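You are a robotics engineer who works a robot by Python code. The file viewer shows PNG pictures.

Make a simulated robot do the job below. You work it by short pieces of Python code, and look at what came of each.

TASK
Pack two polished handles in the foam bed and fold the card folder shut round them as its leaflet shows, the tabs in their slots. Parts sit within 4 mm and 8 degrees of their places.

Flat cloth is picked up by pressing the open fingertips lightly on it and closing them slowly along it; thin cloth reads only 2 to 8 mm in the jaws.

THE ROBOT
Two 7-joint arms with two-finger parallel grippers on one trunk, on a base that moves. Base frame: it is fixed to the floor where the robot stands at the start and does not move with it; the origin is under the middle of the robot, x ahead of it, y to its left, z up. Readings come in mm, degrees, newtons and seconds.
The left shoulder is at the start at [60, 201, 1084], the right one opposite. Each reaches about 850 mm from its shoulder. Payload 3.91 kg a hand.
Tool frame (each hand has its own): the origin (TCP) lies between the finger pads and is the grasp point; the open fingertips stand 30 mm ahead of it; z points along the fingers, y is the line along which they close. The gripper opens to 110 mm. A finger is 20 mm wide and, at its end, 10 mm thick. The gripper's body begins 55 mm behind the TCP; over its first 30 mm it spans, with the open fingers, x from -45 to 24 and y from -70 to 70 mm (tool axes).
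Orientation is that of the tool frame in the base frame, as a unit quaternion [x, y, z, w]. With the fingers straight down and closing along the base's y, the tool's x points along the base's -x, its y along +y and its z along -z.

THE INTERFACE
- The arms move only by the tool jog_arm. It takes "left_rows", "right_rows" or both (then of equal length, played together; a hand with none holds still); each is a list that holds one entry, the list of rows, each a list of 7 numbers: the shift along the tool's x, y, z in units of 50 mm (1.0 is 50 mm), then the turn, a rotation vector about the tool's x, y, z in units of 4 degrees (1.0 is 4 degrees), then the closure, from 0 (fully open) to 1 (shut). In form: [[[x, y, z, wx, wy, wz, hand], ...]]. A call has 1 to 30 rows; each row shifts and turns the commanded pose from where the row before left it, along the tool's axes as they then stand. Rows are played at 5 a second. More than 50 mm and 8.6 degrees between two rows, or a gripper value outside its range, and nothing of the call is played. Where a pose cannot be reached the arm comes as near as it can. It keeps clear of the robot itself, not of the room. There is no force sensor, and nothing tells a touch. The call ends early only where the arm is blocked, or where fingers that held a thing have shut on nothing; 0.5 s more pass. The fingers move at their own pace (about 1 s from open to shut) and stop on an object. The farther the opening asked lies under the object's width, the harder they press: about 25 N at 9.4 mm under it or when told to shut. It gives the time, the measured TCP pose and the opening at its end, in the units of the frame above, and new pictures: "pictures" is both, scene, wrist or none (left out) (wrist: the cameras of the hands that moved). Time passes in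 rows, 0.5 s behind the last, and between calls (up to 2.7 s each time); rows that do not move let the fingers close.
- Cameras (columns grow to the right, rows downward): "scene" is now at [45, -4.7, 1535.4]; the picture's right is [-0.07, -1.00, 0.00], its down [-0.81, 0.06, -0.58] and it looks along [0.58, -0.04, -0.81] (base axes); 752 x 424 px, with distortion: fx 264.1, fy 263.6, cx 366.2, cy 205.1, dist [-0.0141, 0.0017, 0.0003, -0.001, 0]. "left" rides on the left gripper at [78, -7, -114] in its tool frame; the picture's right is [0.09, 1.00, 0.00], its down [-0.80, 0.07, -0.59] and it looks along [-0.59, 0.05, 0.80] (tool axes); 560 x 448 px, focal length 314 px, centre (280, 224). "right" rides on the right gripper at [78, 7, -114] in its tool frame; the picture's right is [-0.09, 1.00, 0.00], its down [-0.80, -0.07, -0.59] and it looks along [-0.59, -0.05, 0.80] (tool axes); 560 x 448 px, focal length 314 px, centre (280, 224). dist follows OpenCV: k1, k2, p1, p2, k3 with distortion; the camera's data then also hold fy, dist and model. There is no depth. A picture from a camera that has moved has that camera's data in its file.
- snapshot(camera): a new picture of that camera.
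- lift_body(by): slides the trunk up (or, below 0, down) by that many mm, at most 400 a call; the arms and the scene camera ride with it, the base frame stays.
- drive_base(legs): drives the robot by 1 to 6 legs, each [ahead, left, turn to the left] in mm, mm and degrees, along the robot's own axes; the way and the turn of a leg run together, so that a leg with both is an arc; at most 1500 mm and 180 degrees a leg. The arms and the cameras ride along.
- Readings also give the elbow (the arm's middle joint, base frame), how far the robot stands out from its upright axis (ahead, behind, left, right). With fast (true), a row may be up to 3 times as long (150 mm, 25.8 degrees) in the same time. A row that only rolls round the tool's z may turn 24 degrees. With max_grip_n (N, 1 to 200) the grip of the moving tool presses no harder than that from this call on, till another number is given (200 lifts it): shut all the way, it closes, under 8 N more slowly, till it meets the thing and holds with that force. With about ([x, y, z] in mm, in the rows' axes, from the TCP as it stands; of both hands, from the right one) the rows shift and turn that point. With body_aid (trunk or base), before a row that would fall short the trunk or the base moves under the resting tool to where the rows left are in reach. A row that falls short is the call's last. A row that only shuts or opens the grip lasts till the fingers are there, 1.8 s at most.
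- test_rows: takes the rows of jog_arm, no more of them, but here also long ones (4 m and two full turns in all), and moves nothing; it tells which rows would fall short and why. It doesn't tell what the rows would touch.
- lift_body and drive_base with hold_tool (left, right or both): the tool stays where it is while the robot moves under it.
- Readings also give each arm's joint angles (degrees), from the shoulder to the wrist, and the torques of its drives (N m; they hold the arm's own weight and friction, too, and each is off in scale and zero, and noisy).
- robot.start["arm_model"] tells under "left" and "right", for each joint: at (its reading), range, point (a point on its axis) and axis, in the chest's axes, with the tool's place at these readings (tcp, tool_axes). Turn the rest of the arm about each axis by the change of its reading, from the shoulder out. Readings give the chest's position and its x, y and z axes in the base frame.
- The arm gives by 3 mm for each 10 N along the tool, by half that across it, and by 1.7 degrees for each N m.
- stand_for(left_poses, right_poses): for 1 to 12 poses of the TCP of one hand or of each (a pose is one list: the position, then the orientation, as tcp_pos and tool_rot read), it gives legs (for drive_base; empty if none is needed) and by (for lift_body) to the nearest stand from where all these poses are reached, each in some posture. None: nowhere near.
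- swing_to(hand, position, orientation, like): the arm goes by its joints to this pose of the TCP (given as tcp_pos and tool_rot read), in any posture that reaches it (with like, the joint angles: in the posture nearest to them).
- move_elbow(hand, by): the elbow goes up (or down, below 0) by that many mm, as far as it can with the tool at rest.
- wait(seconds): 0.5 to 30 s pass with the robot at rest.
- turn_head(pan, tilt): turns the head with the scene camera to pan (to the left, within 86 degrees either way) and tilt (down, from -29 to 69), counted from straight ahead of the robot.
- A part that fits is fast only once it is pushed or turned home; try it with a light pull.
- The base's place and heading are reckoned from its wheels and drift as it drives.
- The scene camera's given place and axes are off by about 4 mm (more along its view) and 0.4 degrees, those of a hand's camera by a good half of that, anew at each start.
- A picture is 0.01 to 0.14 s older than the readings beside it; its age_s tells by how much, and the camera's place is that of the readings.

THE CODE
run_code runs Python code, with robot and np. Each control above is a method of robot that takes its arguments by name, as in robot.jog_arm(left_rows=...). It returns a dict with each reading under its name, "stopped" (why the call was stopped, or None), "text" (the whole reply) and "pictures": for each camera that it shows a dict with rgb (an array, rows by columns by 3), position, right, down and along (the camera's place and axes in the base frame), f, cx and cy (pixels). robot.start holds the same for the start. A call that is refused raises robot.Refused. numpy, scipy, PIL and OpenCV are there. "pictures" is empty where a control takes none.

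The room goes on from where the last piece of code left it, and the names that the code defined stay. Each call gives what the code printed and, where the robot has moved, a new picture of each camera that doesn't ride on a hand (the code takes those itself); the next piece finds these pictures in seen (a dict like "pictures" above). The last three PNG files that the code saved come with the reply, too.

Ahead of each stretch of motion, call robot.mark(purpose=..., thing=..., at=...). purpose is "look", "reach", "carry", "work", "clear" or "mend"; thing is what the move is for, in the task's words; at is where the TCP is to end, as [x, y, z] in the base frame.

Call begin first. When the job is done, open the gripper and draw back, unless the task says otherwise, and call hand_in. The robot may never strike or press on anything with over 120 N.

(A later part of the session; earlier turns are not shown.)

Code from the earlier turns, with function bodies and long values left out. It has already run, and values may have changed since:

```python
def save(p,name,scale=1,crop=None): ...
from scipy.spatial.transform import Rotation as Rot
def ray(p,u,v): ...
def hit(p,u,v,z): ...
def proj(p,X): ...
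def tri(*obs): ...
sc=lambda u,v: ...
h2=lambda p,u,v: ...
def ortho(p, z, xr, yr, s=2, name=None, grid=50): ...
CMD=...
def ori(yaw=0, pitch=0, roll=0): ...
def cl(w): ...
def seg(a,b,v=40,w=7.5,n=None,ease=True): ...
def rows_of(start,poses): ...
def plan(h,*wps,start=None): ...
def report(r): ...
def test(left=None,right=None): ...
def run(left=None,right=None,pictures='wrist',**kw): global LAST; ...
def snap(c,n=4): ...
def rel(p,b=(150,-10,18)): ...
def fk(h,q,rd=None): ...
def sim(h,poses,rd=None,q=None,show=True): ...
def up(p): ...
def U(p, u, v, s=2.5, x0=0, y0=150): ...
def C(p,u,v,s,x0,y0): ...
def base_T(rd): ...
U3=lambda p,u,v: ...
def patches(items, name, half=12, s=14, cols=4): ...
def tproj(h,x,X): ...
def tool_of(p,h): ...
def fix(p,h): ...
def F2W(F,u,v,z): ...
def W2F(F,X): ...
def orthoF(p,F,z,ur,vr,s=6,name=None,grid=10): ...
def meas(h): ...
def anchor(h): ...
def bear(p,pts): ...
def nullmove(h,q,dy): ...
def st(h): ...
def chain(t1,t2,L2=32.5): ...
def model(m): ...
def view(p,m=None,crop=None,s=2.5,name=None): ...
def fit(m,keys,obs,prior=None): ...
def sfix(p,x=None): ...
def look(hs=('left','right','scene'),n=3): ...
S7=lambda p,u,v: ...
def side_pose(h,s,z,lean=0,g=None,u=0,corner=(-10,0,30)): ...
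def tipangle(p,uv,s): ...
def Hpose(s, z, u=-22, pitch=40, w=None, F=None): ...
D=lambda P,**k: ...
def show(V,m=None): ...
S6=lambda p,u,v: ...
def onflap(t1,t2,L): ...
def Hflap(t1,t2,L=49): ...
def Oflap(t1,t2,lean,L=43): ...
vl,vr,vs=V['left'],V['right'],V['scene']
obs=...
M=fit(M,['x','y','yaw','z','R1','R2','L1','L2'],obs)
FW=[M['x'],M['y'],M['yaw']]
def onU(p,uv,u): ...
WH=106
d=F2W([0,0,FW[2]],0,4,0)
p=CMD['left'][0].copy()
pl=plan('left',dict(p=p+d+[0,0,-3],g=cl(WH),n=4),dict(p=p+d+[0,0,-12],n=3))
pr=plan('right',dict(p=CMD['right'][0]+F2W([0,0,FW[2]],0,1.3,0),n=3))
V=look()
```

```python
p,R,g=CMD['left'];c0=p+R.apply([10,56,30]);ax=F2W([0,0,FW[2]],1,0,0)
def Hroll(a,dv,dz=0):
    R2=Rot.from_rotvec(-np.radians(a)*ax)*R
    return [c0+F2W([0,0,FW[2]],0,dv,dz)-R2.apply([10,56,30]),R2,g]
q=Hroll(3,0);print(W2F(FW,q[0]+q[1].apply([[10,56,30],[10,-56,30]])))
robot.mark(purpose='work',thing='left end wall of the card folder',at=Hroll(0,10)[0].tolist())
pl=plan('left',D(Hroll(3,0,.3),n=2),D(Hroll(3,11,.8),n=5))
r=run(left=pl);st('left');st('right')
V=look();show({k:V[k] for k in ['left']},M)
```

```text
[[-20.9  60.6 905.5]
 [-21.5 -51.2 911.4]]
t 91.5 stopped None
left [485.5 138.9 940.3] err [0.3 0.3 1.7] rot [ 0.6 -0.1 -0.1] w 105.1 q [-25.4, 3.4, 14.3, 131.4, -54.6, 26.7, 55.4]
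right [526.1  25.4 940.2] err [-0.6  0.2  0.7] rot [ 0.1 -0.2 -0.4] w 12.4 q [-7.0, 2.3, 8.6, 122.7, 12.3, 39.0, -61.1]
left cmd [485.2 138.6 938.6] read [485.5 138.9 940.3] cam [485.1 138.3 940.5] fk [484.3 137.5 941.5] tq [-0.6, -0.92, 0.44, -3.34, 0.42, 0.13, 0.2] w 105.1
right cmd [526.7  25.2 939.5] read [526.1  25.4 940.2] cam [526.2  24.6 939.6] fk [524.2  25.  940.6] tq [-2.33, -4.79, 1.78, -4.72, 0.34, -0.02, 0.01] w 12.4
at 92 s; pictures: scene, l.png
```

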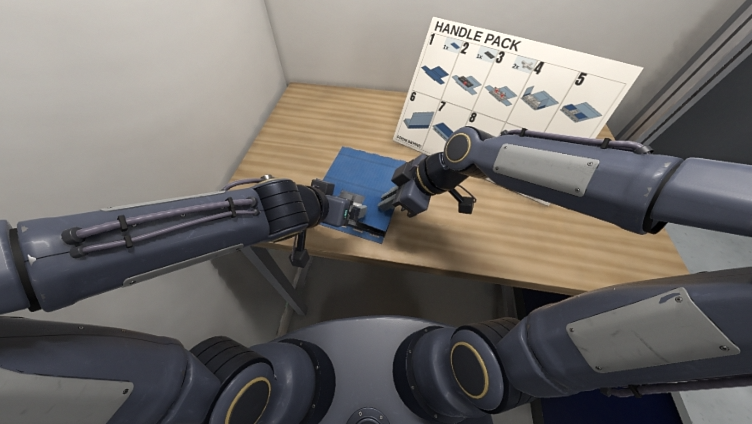

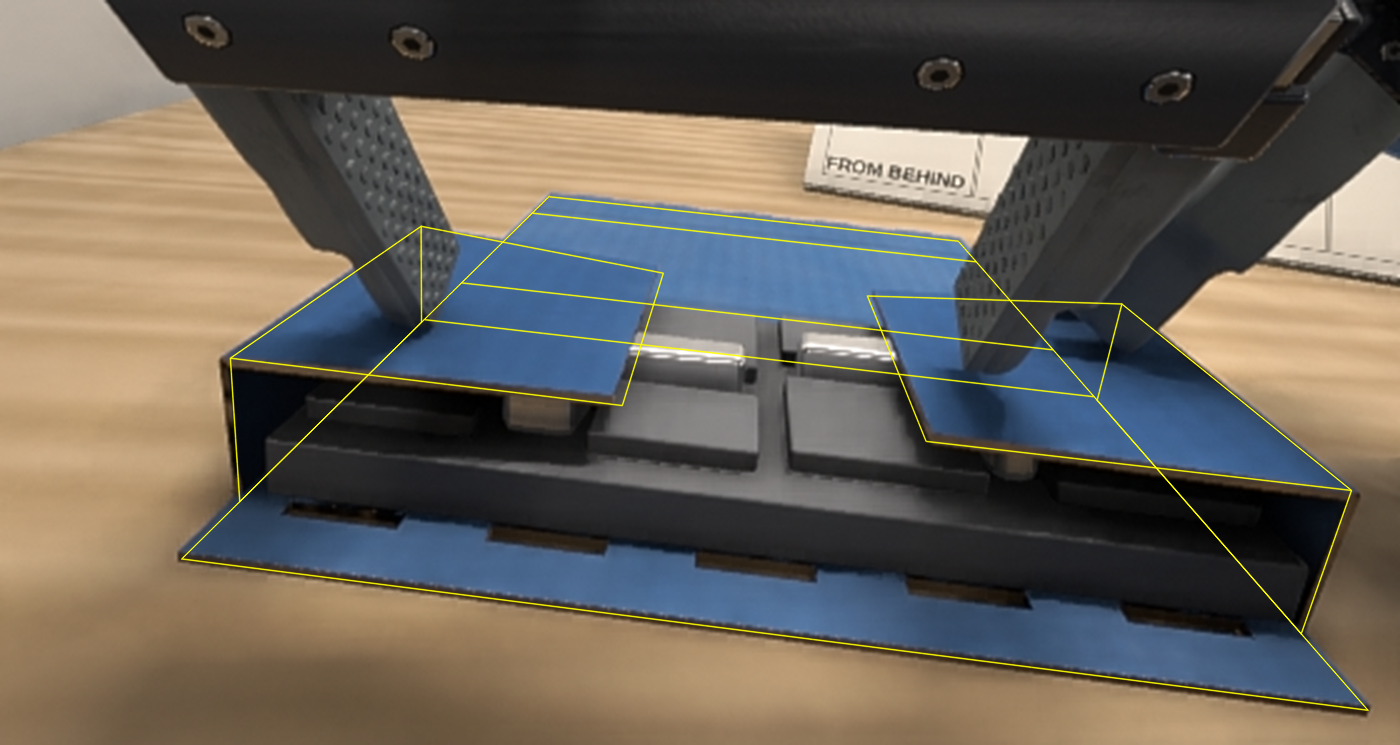

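```python
vl=V['left']
obs=[('Le',U(vl,178,556)),('Re',U(vl,1370,711)),('L3',U(vl,548,193)),('Ltf',U(vl,613,400)),('Lh2f',U(vl,225,362)),('Rtf',U(vl,930,437)),('Rh2f',U(vl,1355,496))]
M=fit(M,['x','y','yaw','z','R1','R2','L1','L2'],obs);FW=[M['x'],M['y'],M['yaw']]
print('foam top front corners',onU(vl,U(vl,265,438),-40.5),onU(vl,U(vl,1308,565),-41),'bottom',onU(vl,U(vl,269,488),-40.5))
print('handle ends',onU(vl,U(vl,742,372),-10),onU(vl,U(vl,802,355),2))
view(vl,None,crop=(60,260,560,440),s=3.2,name='l.png');
```

```text
{'x': 515.7, 'y': 118.1, 'yaw': -6.3, 'z': 879.9, 'R1': 87.5, 'R2': 94.4, 'L1': 87.1, 'L2': 95.0} res [-0.5 -1.2  0.9 -0.9 -0.5 -1.4 -1.  -0.1  0.9  1.7  0.3  0.  -0.4  1.2]
foam top front corners [-40.5  91.6 893. ] [-41.  -94.5 893.7] bottom [-40.5  91.2 882.7]
handle ends [-10.    5.2 902. ] [  2.   -8.5 901.9]
at 92 s; pictures: l.png
```

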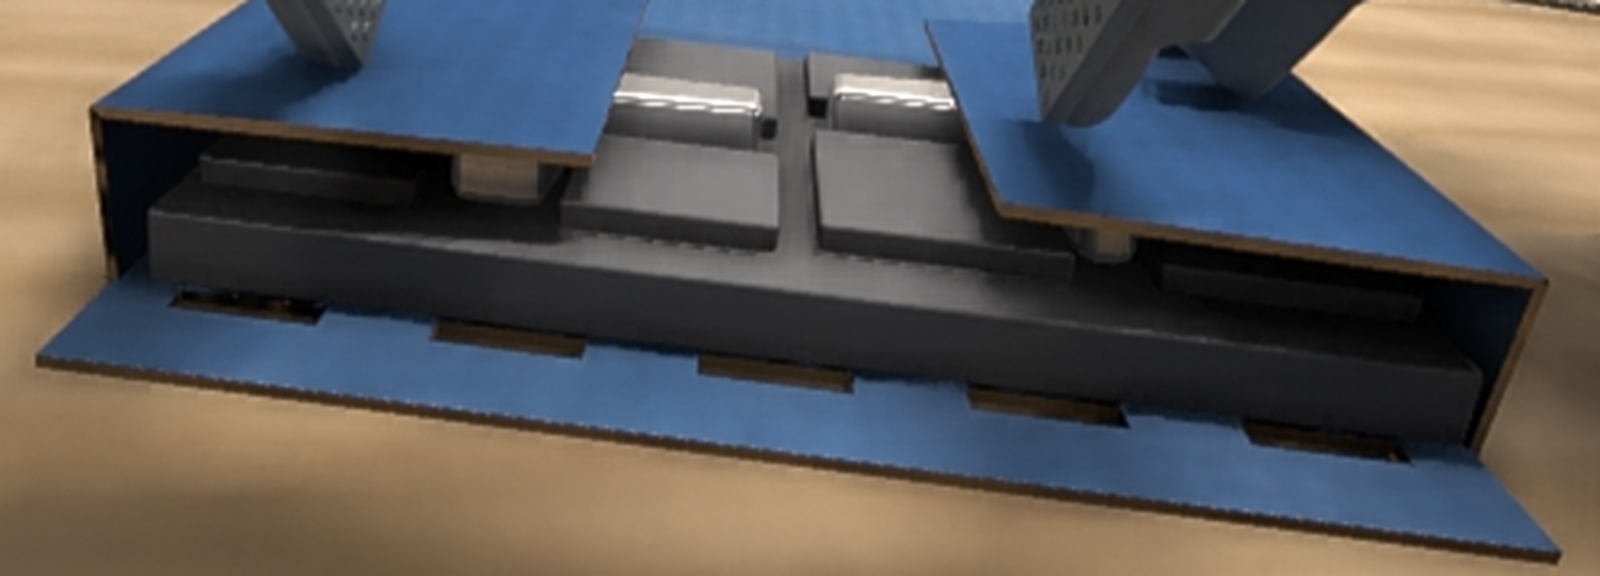

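```python
robot.mark(purpose='work',thing='both end flaps of the card folder',at=Hroll(-.6,11,.3)[0].tolist())
r=run(left=plan('left',D(Hroll(-.8,11,.3),n=3)),pictures=None);st('left')
VO=-38.3;WO=29
def Opose(u,z,lean=0,v=None,corner=(10,0,30),w=None):
    # finger's bottom edge on the robot's side at (u,v,z); lean>0: hand top leans away from the robot
    R=ori(FW[2],-lean);return [F2W(FW,u,VO if v is None else v,z)-R.apply(corner),R,cl(w or WO)]
a=Opose(197,893)
robot.mark(purpose='reach',thing='lid of the card folder',at=Opose(192,880)[0].tolist())
pr=plan('right',dict(p=CMD['right'][0]+F2W([0,0,FW[2]],14,-6,22),n=2),D(a,w=8.4))
o=sim('right',pr);t=test(right=pr)
r=run(right=pr);st('right');st('left')
V=look();show({k:V[k] for k in ['left','right']},M);orthoF(V['right'],FW,881.5,(120,270),(-130,60),7,'a.png');
```

```text
t 92.6 stopped None
left [486.  136.2 937.8] err [ 1.  -0.4  3.4] rot [-0.2 -0.4  0.3] w 105.2 q [-27.4, 4.7, 14.7, 131.6, -60.6, 29.7, 61.5]
right [526.   25.6 940.2] err [-0.7  0.4  0.7] rot [ 0.  -0.1 -0.3] w 12.5 q [-7.0, 2.2, 8.6, 122.7, 12.2, 39.0, -61.1]
left cmd [485.  136.6 934.4] read [486.  136.2 937.8] cam [484.9 136.7 937.7] fk [484.3 136.3 938.7] tq [-1.69, 0.71, 1.72, -1.65, 0.44, 0.04, -0.23] w 105.2
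right q end [-23.   42.9 -11.4  66.1 -12.   77.   41.7] elbow [ 469.6 -118.9 1198.1] wrist [ 717.3   57.4 1128. ] min wall gap elbow 503
every row is in reach
t 96.4 stopped None
left [486.  135.8 937.8] err [ 1.  -0.8  3.4] rot [-0.3 -0.2  0.4] w 105.6 q [-27.5, 4.7, 14.8, 131.6, -60.5, 29.8, 61.5]
right [717.   58.6 922. ] err [-0.3  1.2 -1. ] rot [-0.2  0.1 -0.3] w 29.2 q [-23.0, 42.6, -10.8, 66.6, -12.6, 77.0, 42.6]
right cmd [717.3  57.4 923. ] read [717.   58.6 922. ] cam [717.4  57.9 921.5] fk [715.2  58.2 922.6] tq [-5.87, -14.22, 1.17, -6.04, 0.11, 0.04, -0.03] w 29.2
left cmd [485.  136.6 934.4] read [486.  135.8 937.8] cam [485.  136.2 937.8] fk [484.4 135.7 938.6] tq [-0.94, 0.73, 0.4, -1.7, 0.21, 0.35, -0.08] w 105.6
at 96 s; pictures: scene, l.png, r.png, a.png
```

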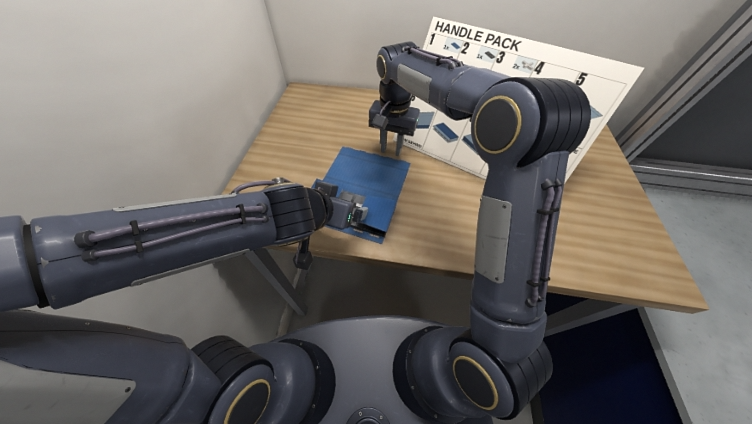

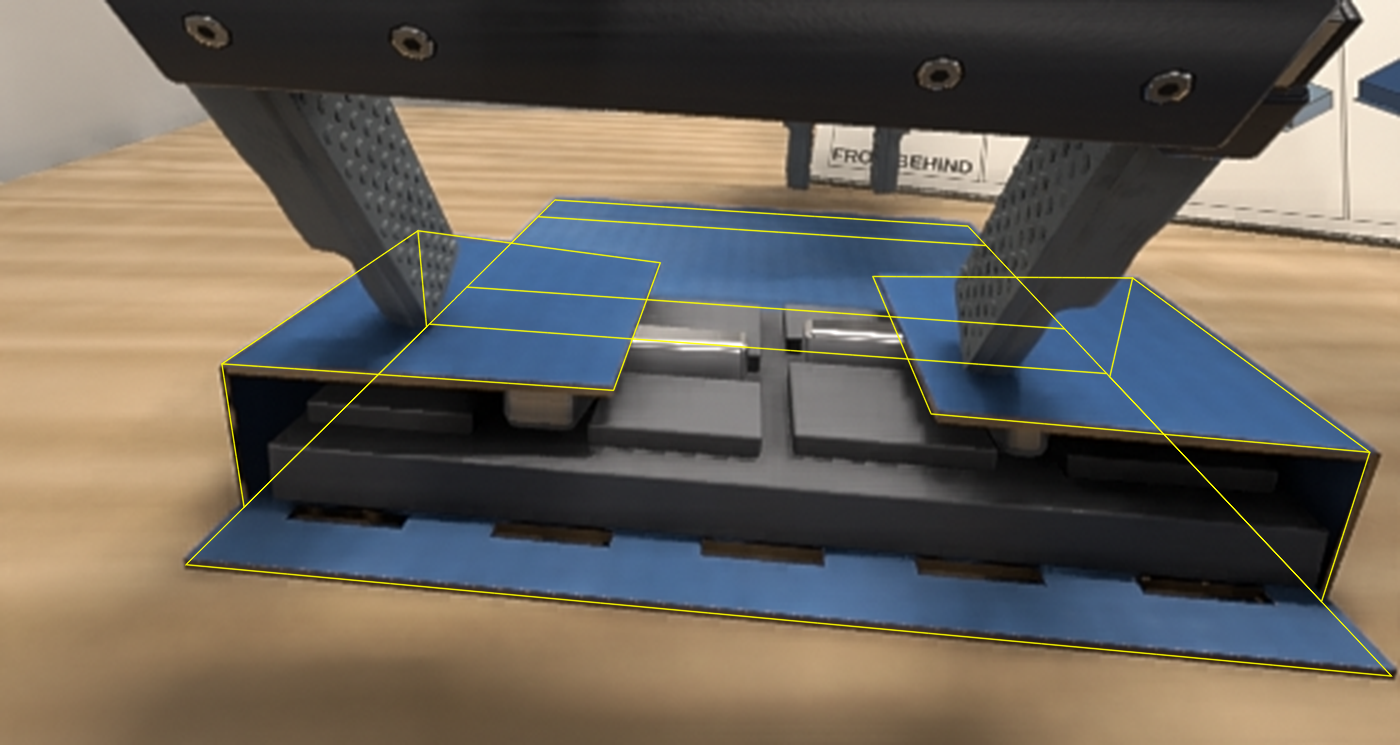

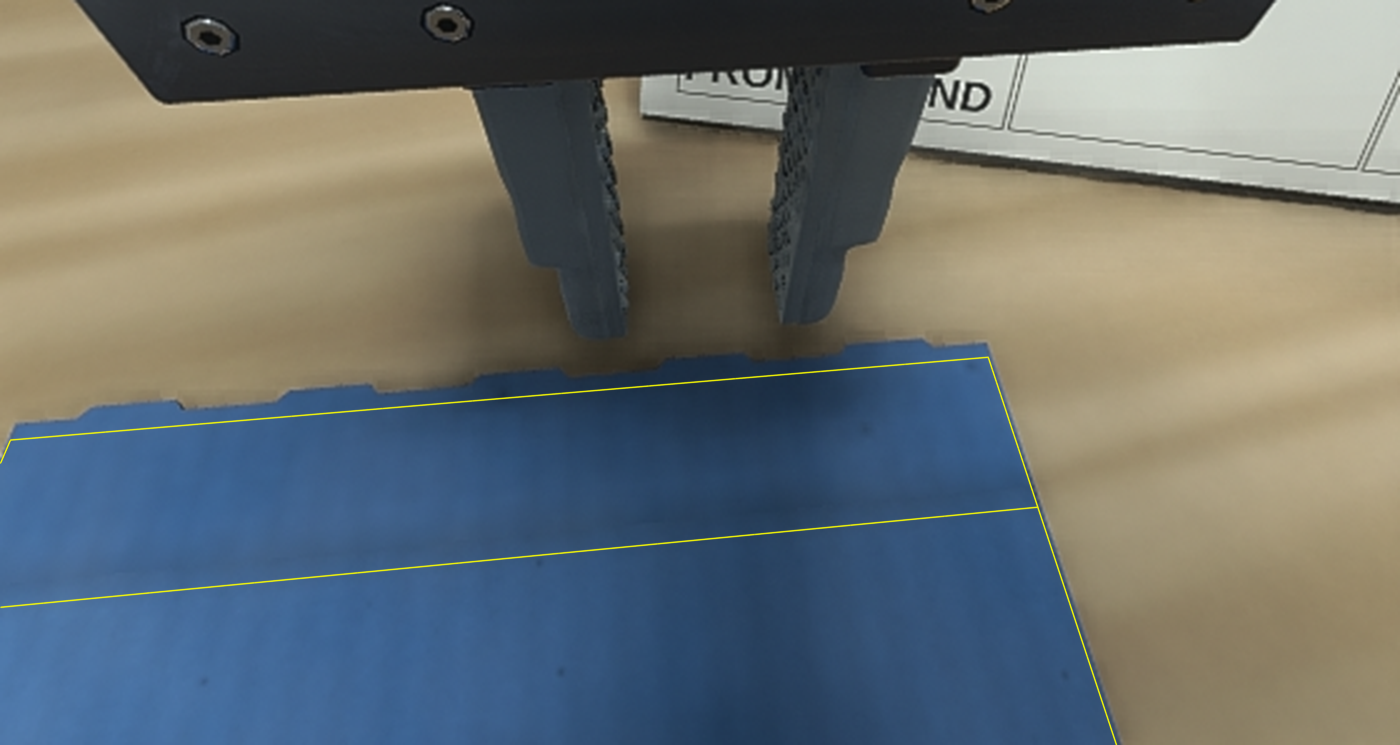

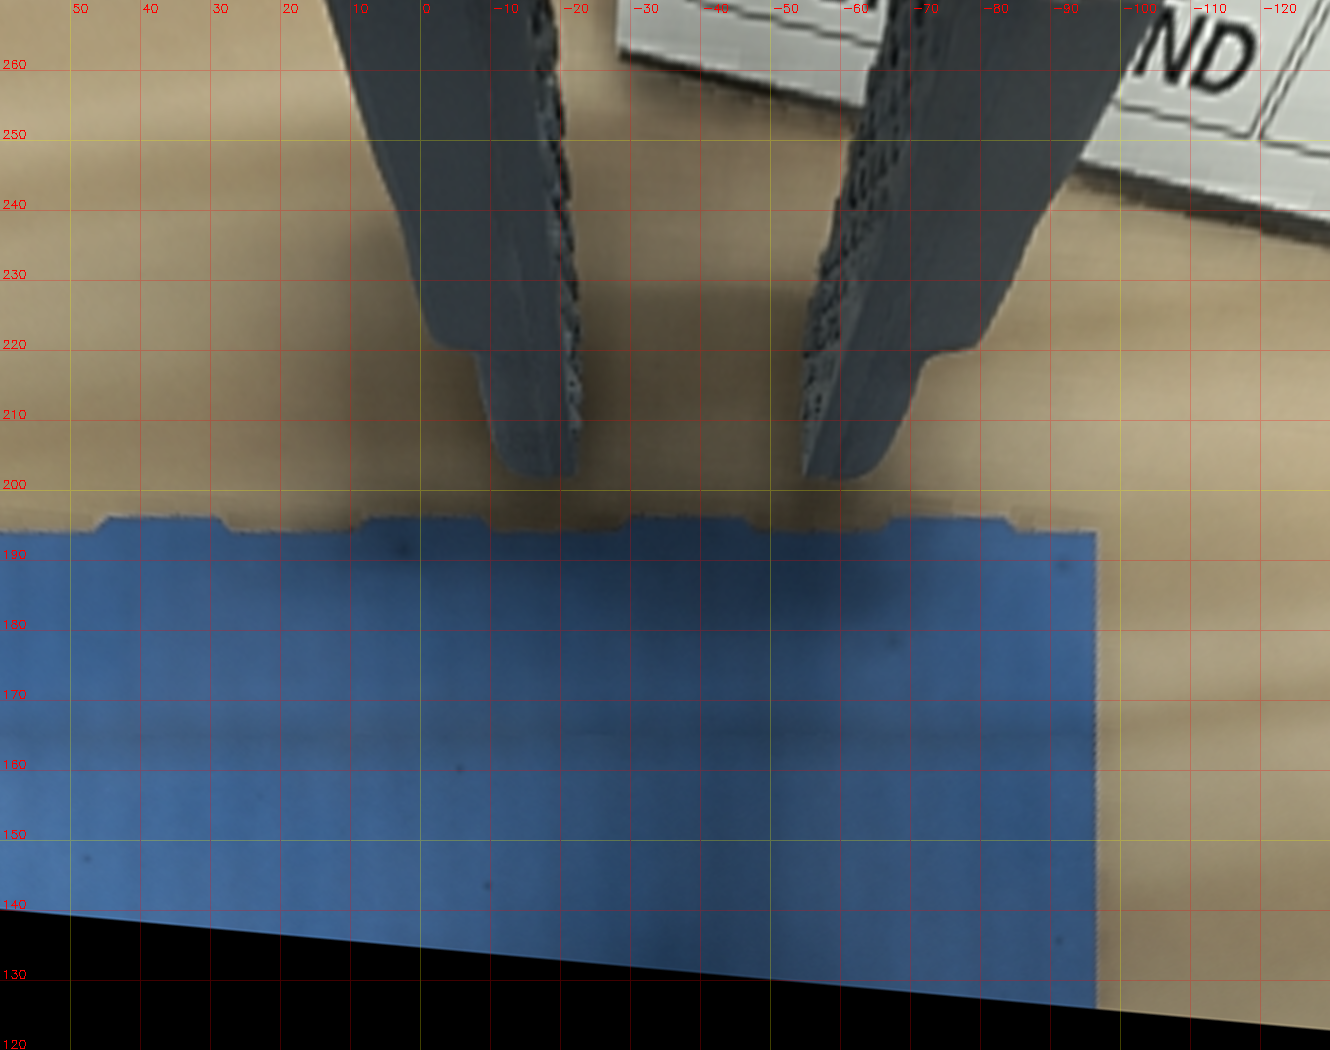

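```python
HB=np.array([46.3,880.8])
def Oedge(th,rad,drop=1.0,lean=0):
    e=HB+rad*np.array([np.cos(np.radians(th)),np.sin(np.radians(th))]);return Opose(e[0],e[1],lean,corner=(10,0,30-drop))
robot.mark(purpose='work',thing='back wall and lid of the card folder',at=Oedge(60,142)[0].tolist())
pr=plan('right',D(Opose(197.8,883),n=2),D(Opose(197.5,878.6),n=2),D(Opose(192.3,878.8),n=3))+[Oedge(1,146),Oedge(3,145.8),Oedge(7,145.4),Oedge(12,145)]
r=run(right=pr);st('right');st('left')
V=look();M.update(B1=8,B2=5);show(V,M)
```

```text
t 98.9 stopped None
left [485.9 135.7 937.8] err [ 0.9 -0.9  3.4] rot [-0.3 -0.2  0.2] w 105.7 q [-27.5, 4.6, 14.8, 131.6, -60.3, 29.7, 61.3]
right [710.7  57.7 940.2] err [ 2.2 -0.7  0.3] rot [-0.4 -0.3 -0.3] w 29.2 q [-24.3, 40.7, -10.9, 66.8, -12.9, 78.7, 43.2]
right cmd [708.5  58.4 939.9] read [710.7  57.7 940.2] cam [709.5  57.5 941.2] fk [708.6  56.5 939.6] tq [-7.04, -13.53, 2.33, -5.17, 0.91, 0.75, 0.02] w 29.2
left cmd [485.  136.6 934.4] read [485.9 135.7 937.8] cam [485.2 136.4 938. ] fk [485.  134.3 938. ] tq [-1.09, 0.63, 0.74, -1.93, 0.42, 0.38, -0.14] w 105.7
at 99 s; pictures: scene, l.png, r.png, s.png
```

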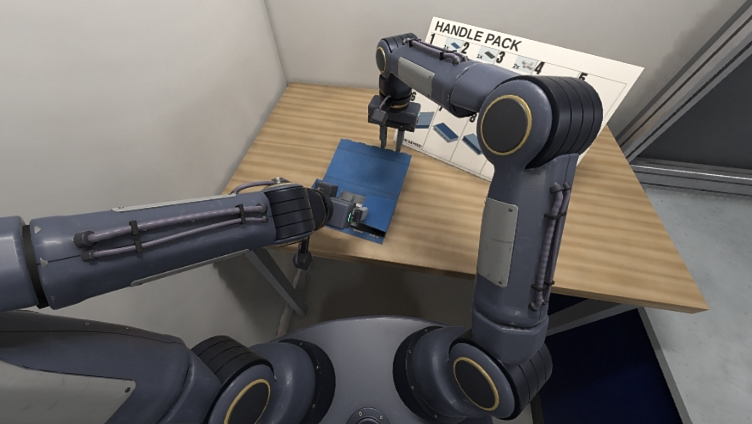

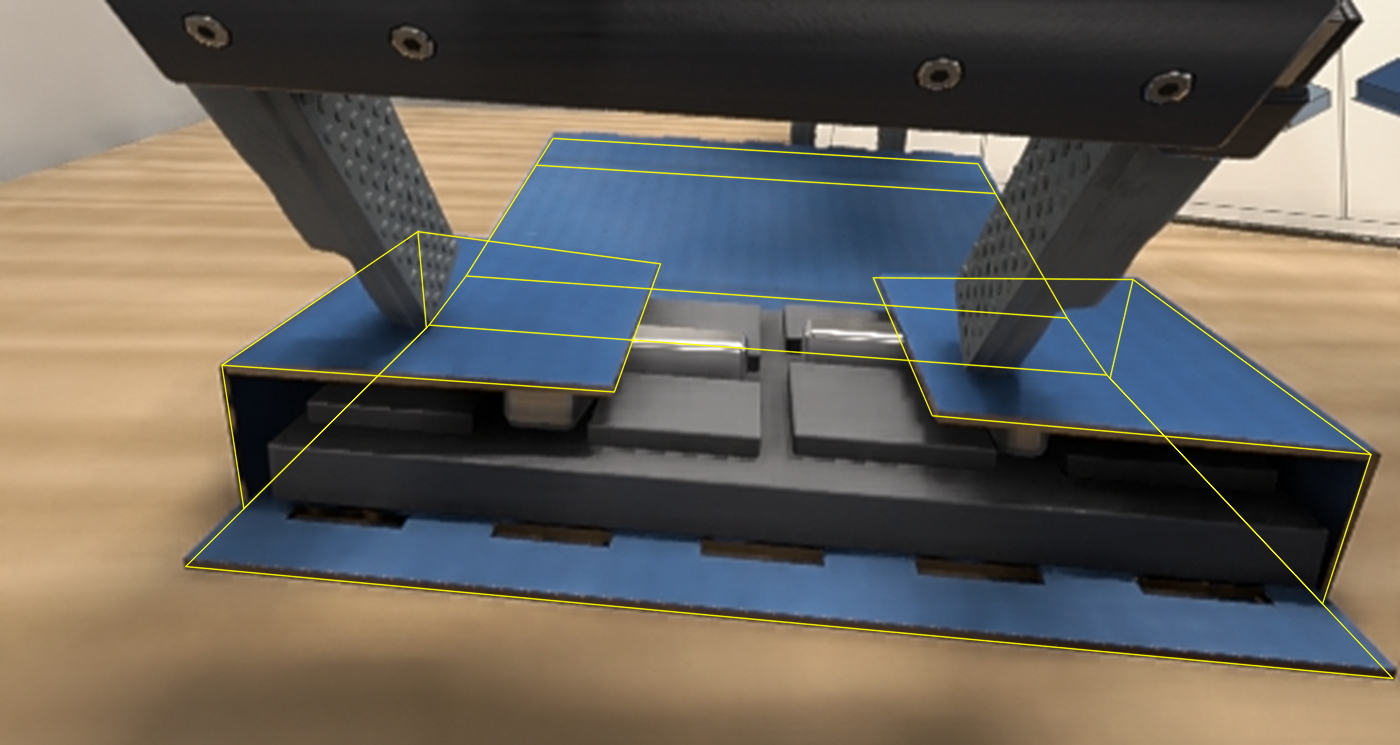

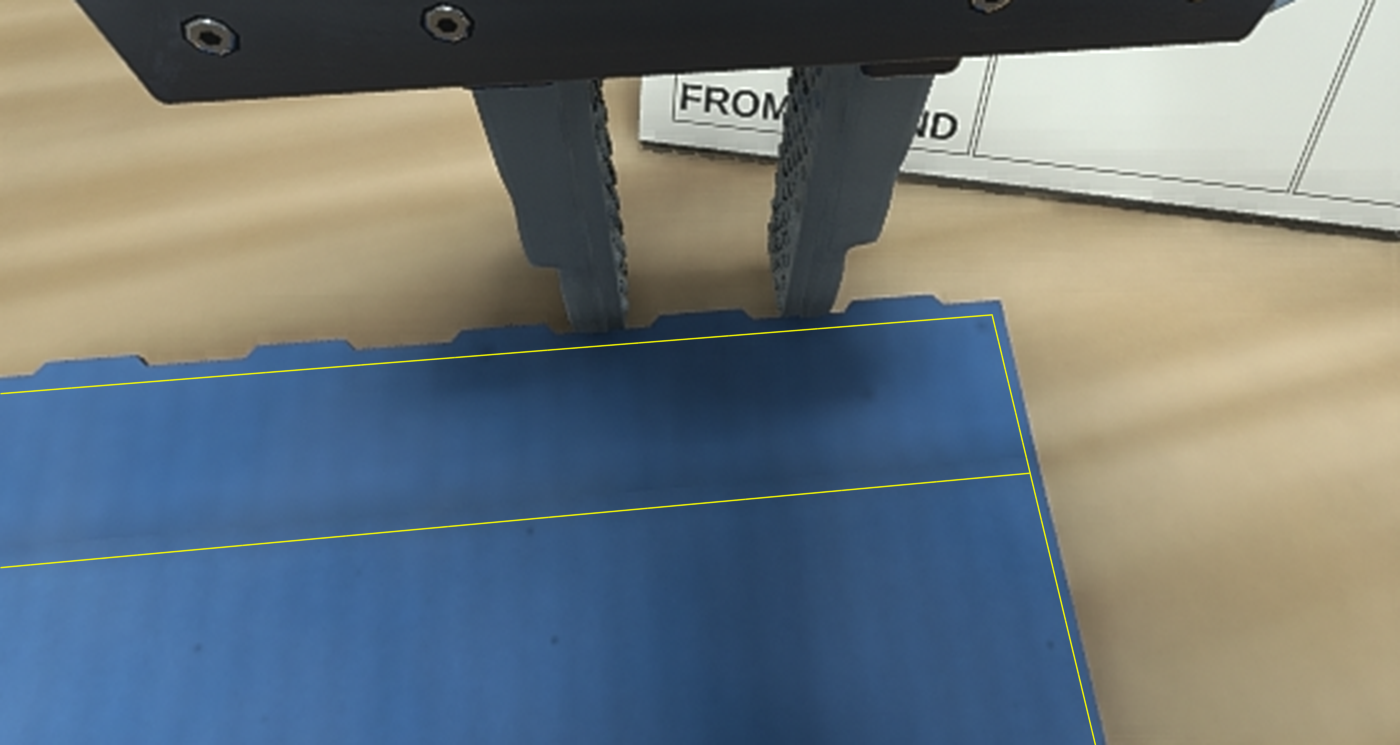

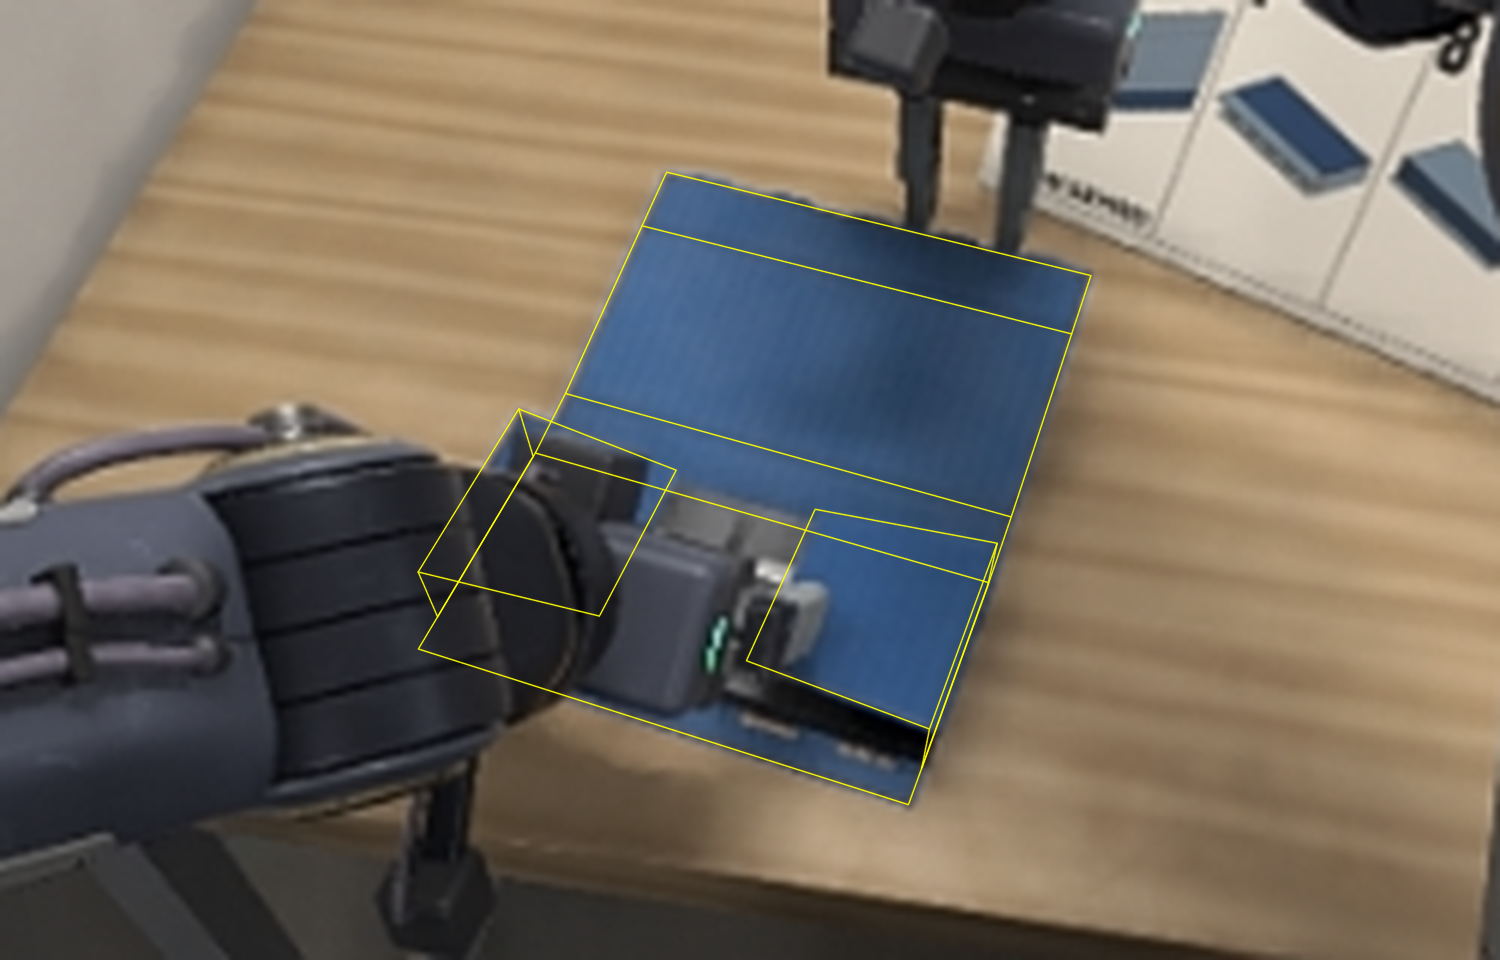

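```python
pr=[Oedge(th,rad,drop) for th,rad,drop in [(16,145,1),(22,144.8,1),(29,144.6,1),(36,144.5,1),(43,144.5,1),(50,144.5,1.5),(57,145,3),(63,145.5,7),(69,146,14),(75,146.3,25),(80,146.5,37),(84,146.5,48)]]
def onlid(b1,b2,L):
    a,b=np.radians(b1),np.radians(b1+b2)
    return HB+30.7*np.array([np.cos(a),np.sin(a)])+L*np.array([np.cos(b),np.sin(b)])+[np.sin(b),-np.cos(b)]
pr+=[Opose(52,973.5),Opose(*onlid(88,5,62))]
o=sim('right',pr);t=test(right=pr)
r=run(right=pr);st('right');st('left')
V=look();M.update(B1=88,B2=5);show(V,M)
```

```text
right q end [-39.6  24.5  -8.5  84.9 -13.6  81.8  58.9] elbow [ 379.  -171.6 1252.9] wrist [ 566.3   74.  1208.4] min wall gap elbow 509
every row is in reach
t 102.2 stopped None
left [485.8 135.7 937.8] err [ 0.8 -0.9  3.4] rot [-0.2 -0.3  0.1] w 105.7 q [-27.4, 4.7, 14.8, 131.6, -60.4, 29.6, 61.2]
right [ 567.9   75.1 1004.1] err [1.6 1.1 0.7] rot [-0.1 -0.1 -0.2] w 28.9 q [-39.7, 24.5, -8.6, 84.9, -13.8, 81.9, 59.2]
right cmd [ 566.3   74.  1003.4] read [ 567.9   75.1 1004.1] cam [ 567.2   74.4 1003.7] fk [ 564.9   74.8 1003.2] tq [-4.09, -8.57, 1.71, -5.48, 0.35, 0.02, 0.02] w 28.9
left cmd [485.  136.6 934.4] read [485.8 135.7 937.8] cam [485.1 136.3 938. ] fk [483.9 135.7 937.2] tq [-1.12, 0.35, 0.52, -1.9, 0.37, 0.48, -0.1] w 105.7
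at 102 s; pictures: scene, l.png, r.png, s.png
```

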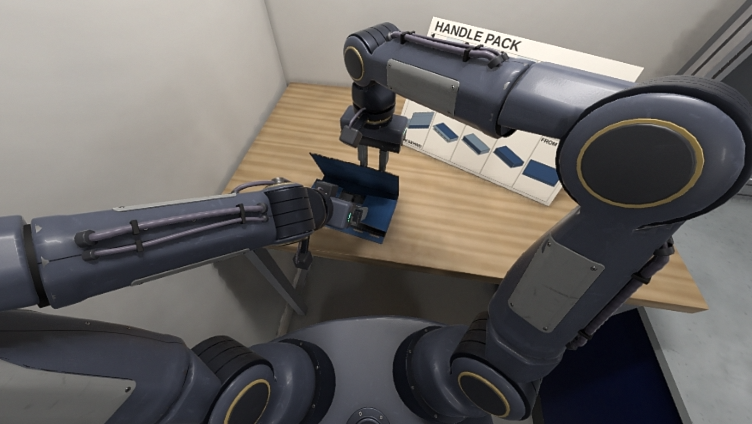

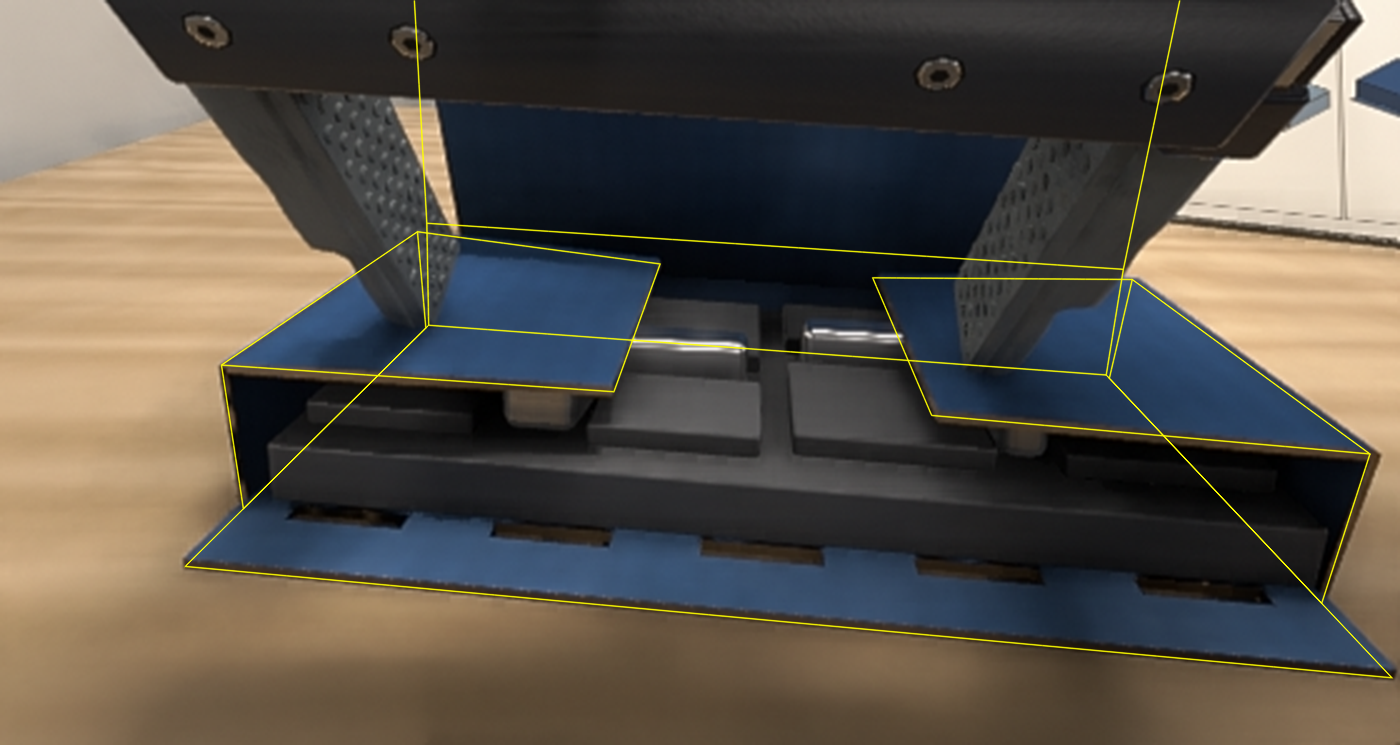

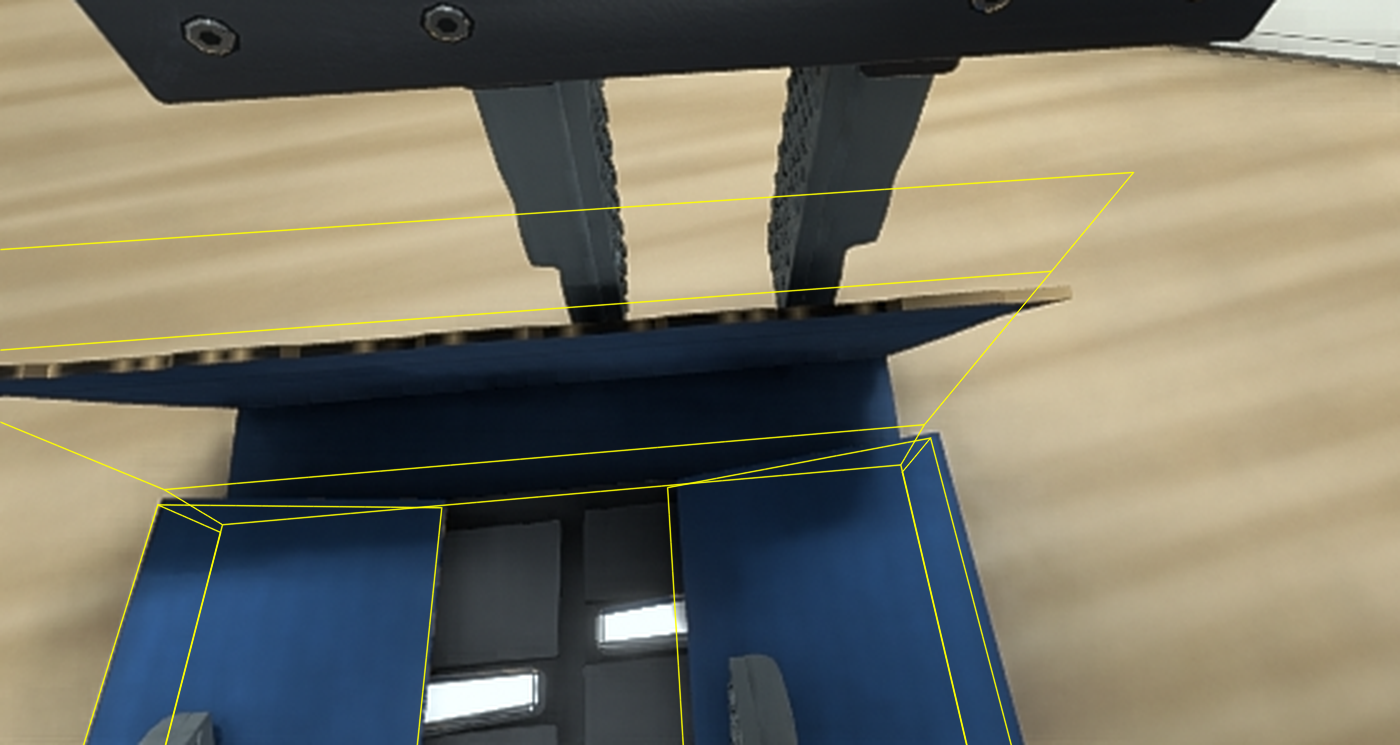

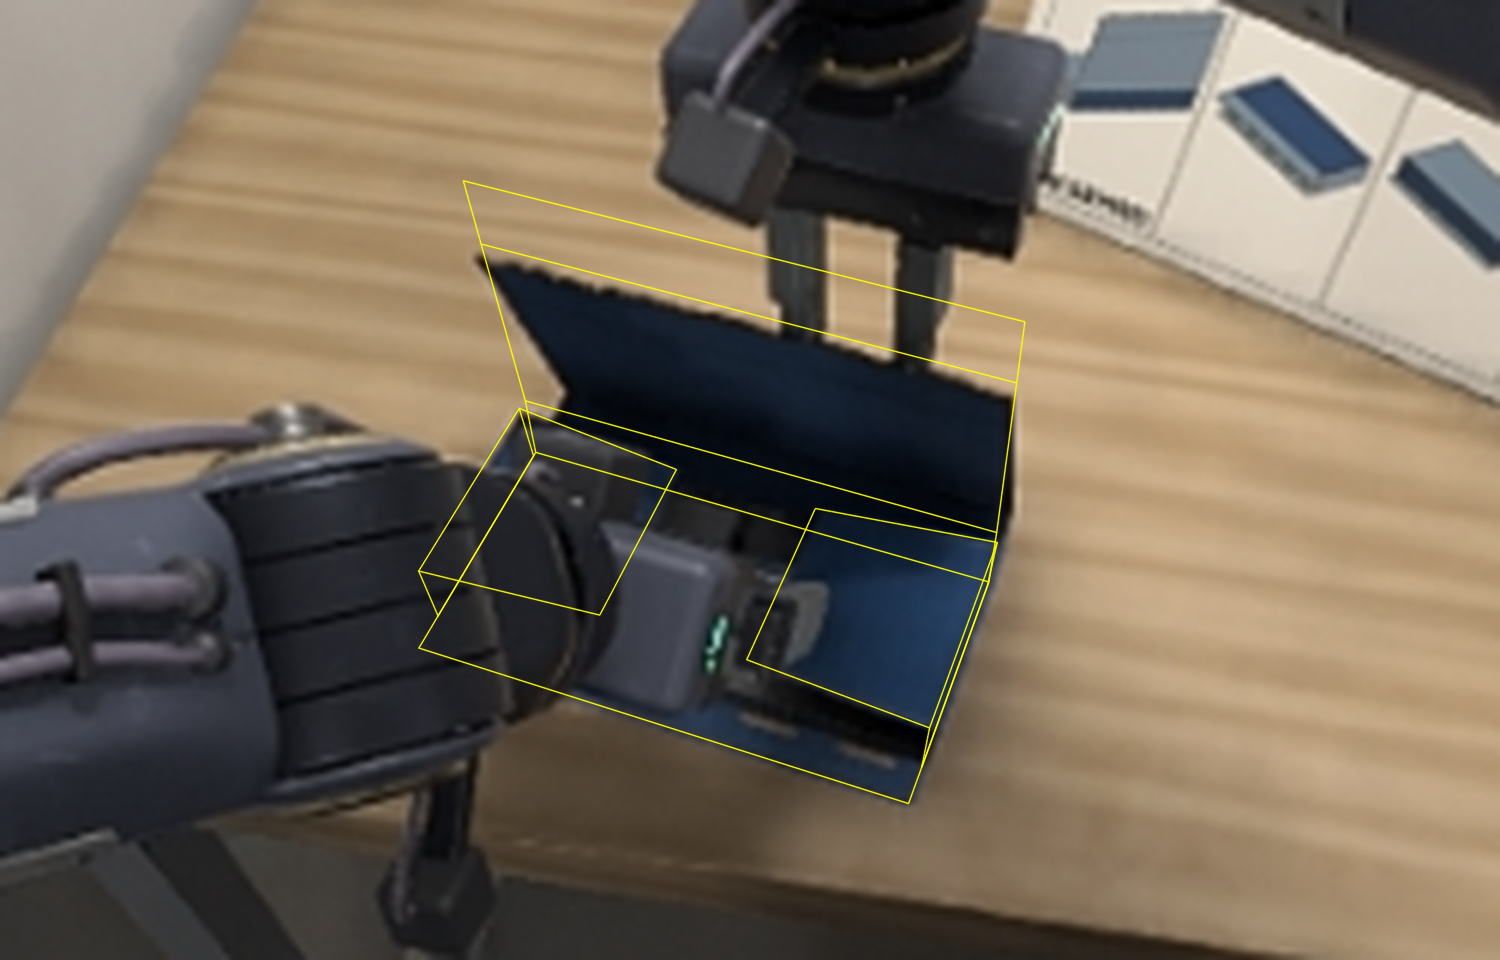

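```python
vl,vr,vs=V['left'],V['right'],V['scene']
MR=dict(M);MR.update(B1=20,B2=90,B3=0)
obs=[('Lh2b',U(vr,162,499)),('Rh2b',U(vr,939,433)),('R1',U(vr,887,354)),('L1',U(vr,238,407)),('R3',U(vr,1071,292)),('L3',S6(vs,475,257)),('R3',S6(vs,1014,399))]
MR=fit(MR,['x','y','yaw','B1','B2','B3'],obs,dict(B3=5))
print(W2F(FW,[MR['x'],MR['y'],0]));Pm=model(MR);print(W2F(FW,[Pm['R0'],Pm['R1'],Pm['R2'],Pm['R3']]),W2F(FW,meas('right')[0]+meas('right')[1].apply([10,0,30])))
show({'right':vr},MR)
```

```text
{'x': 516.6, 'y': 116.6, 'yaw': -6.2, 'B1': 16.5, 'B2': 93.0, 'B3': 0.0} res [-0.7 -0.5  2.1  0.1  0.2 -0.3 -0.9 -0.2 -0.4 -0.3  0.2 -0.8  0.4 -1.2]
[ 1.  -1.4  0. ]
[[ 44.9 -97.8 879.9]
 [ 74.4 -97.8 888.7]
 [ 45.2 -97.8 971. ]
 [ 35.3 -97.8 999. ]] [ 46.3 -37.5 973.9]
at 102 s; pictures: r.png
```

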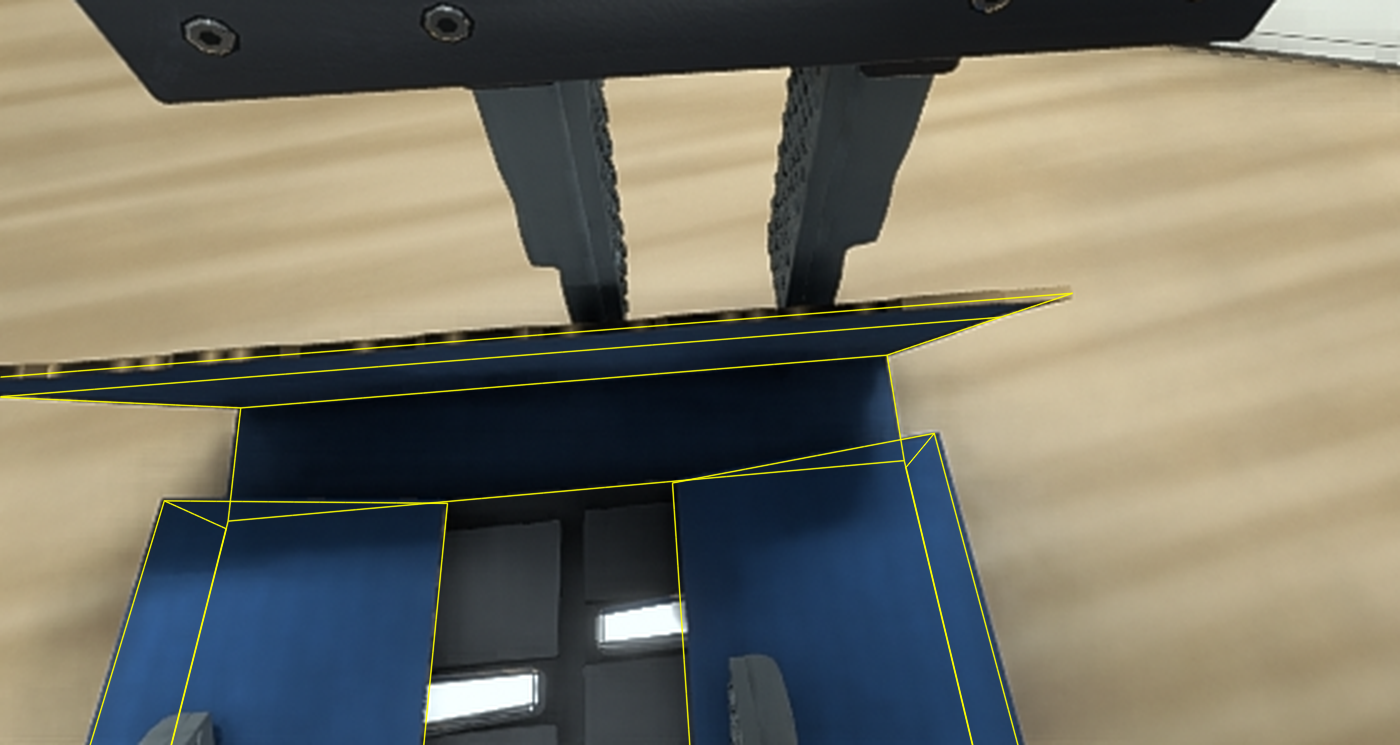

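```python
HB=np.array([45.2,880.4])
seq=[(22,88,90),(32,78,90),(44,66,90),(56,54,89),(68,41,87),(78,30,83),(86,21,77),(90,16,71)]
pr=[Opose(*onlid(*s)) for s in seq];print([W2F(FW,p[0]) for p in pr])
robot.mark(purpose='mend',thing='back wall of the card folder',at=pr[-1][0].tolist())
r=run(right=pr);st('right');st('left')
V=look();MR.update(B1=90,B2=16);show(V,MR)
```

```text
[array([  53.8,  -38.3, 1006.8]), array([  51.4,  -38.3, 1011.6]), array([  47.4,  -38.3, 1016.6]), array([  42.9,  -38.3, 1019.8]), array([  39.3,  -38.3, 1021.5]), array([  36.9,  -38.3, 1019.7]), array([  35.8,  -38.3, 1015. ]), array([  36.6,  -38.3, 1009.6])]
t 104.3 stopped None
left [485.4 135.  937.1] err [ 0.4 -1.6  2.7] rot [-0.2 -0.3  0.1] w 105.7 q [-27.5, 4.7, 14.8, 131.6, -60.4, 29.7, 61.2]
right [ 546.8   77.  1008.2] err [-1.1  1.  -1.4] rot [-0.1 -0.1 -0.2] w 29.2 q [-41.7, 22.9, -7.9, 86.9, -13.7, 82.3, 61.8]
right cmd [ 547.9   76.  1009.6] read [ 546.8   77.  1008.2] cam [ 548.1   76.7 1008.6] fk [ 545.2   77.1 1007.8] tq [-4.27, -8.22, 1.7, -5.58, 0.3, 0.04, 0.04] w 29.2
left cmd [485.  136.6 934.4] read [485.4 135.  937.1] cam [485.1 136.3 938.1] fk [483.7 135.5 937.3] tq [-0.93, 0.54, 0.51, -1.8, 0.23, 0.44, -0.02] w 105.7
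at 104 s; pictures: scene, l.png, r.png, s.png
```

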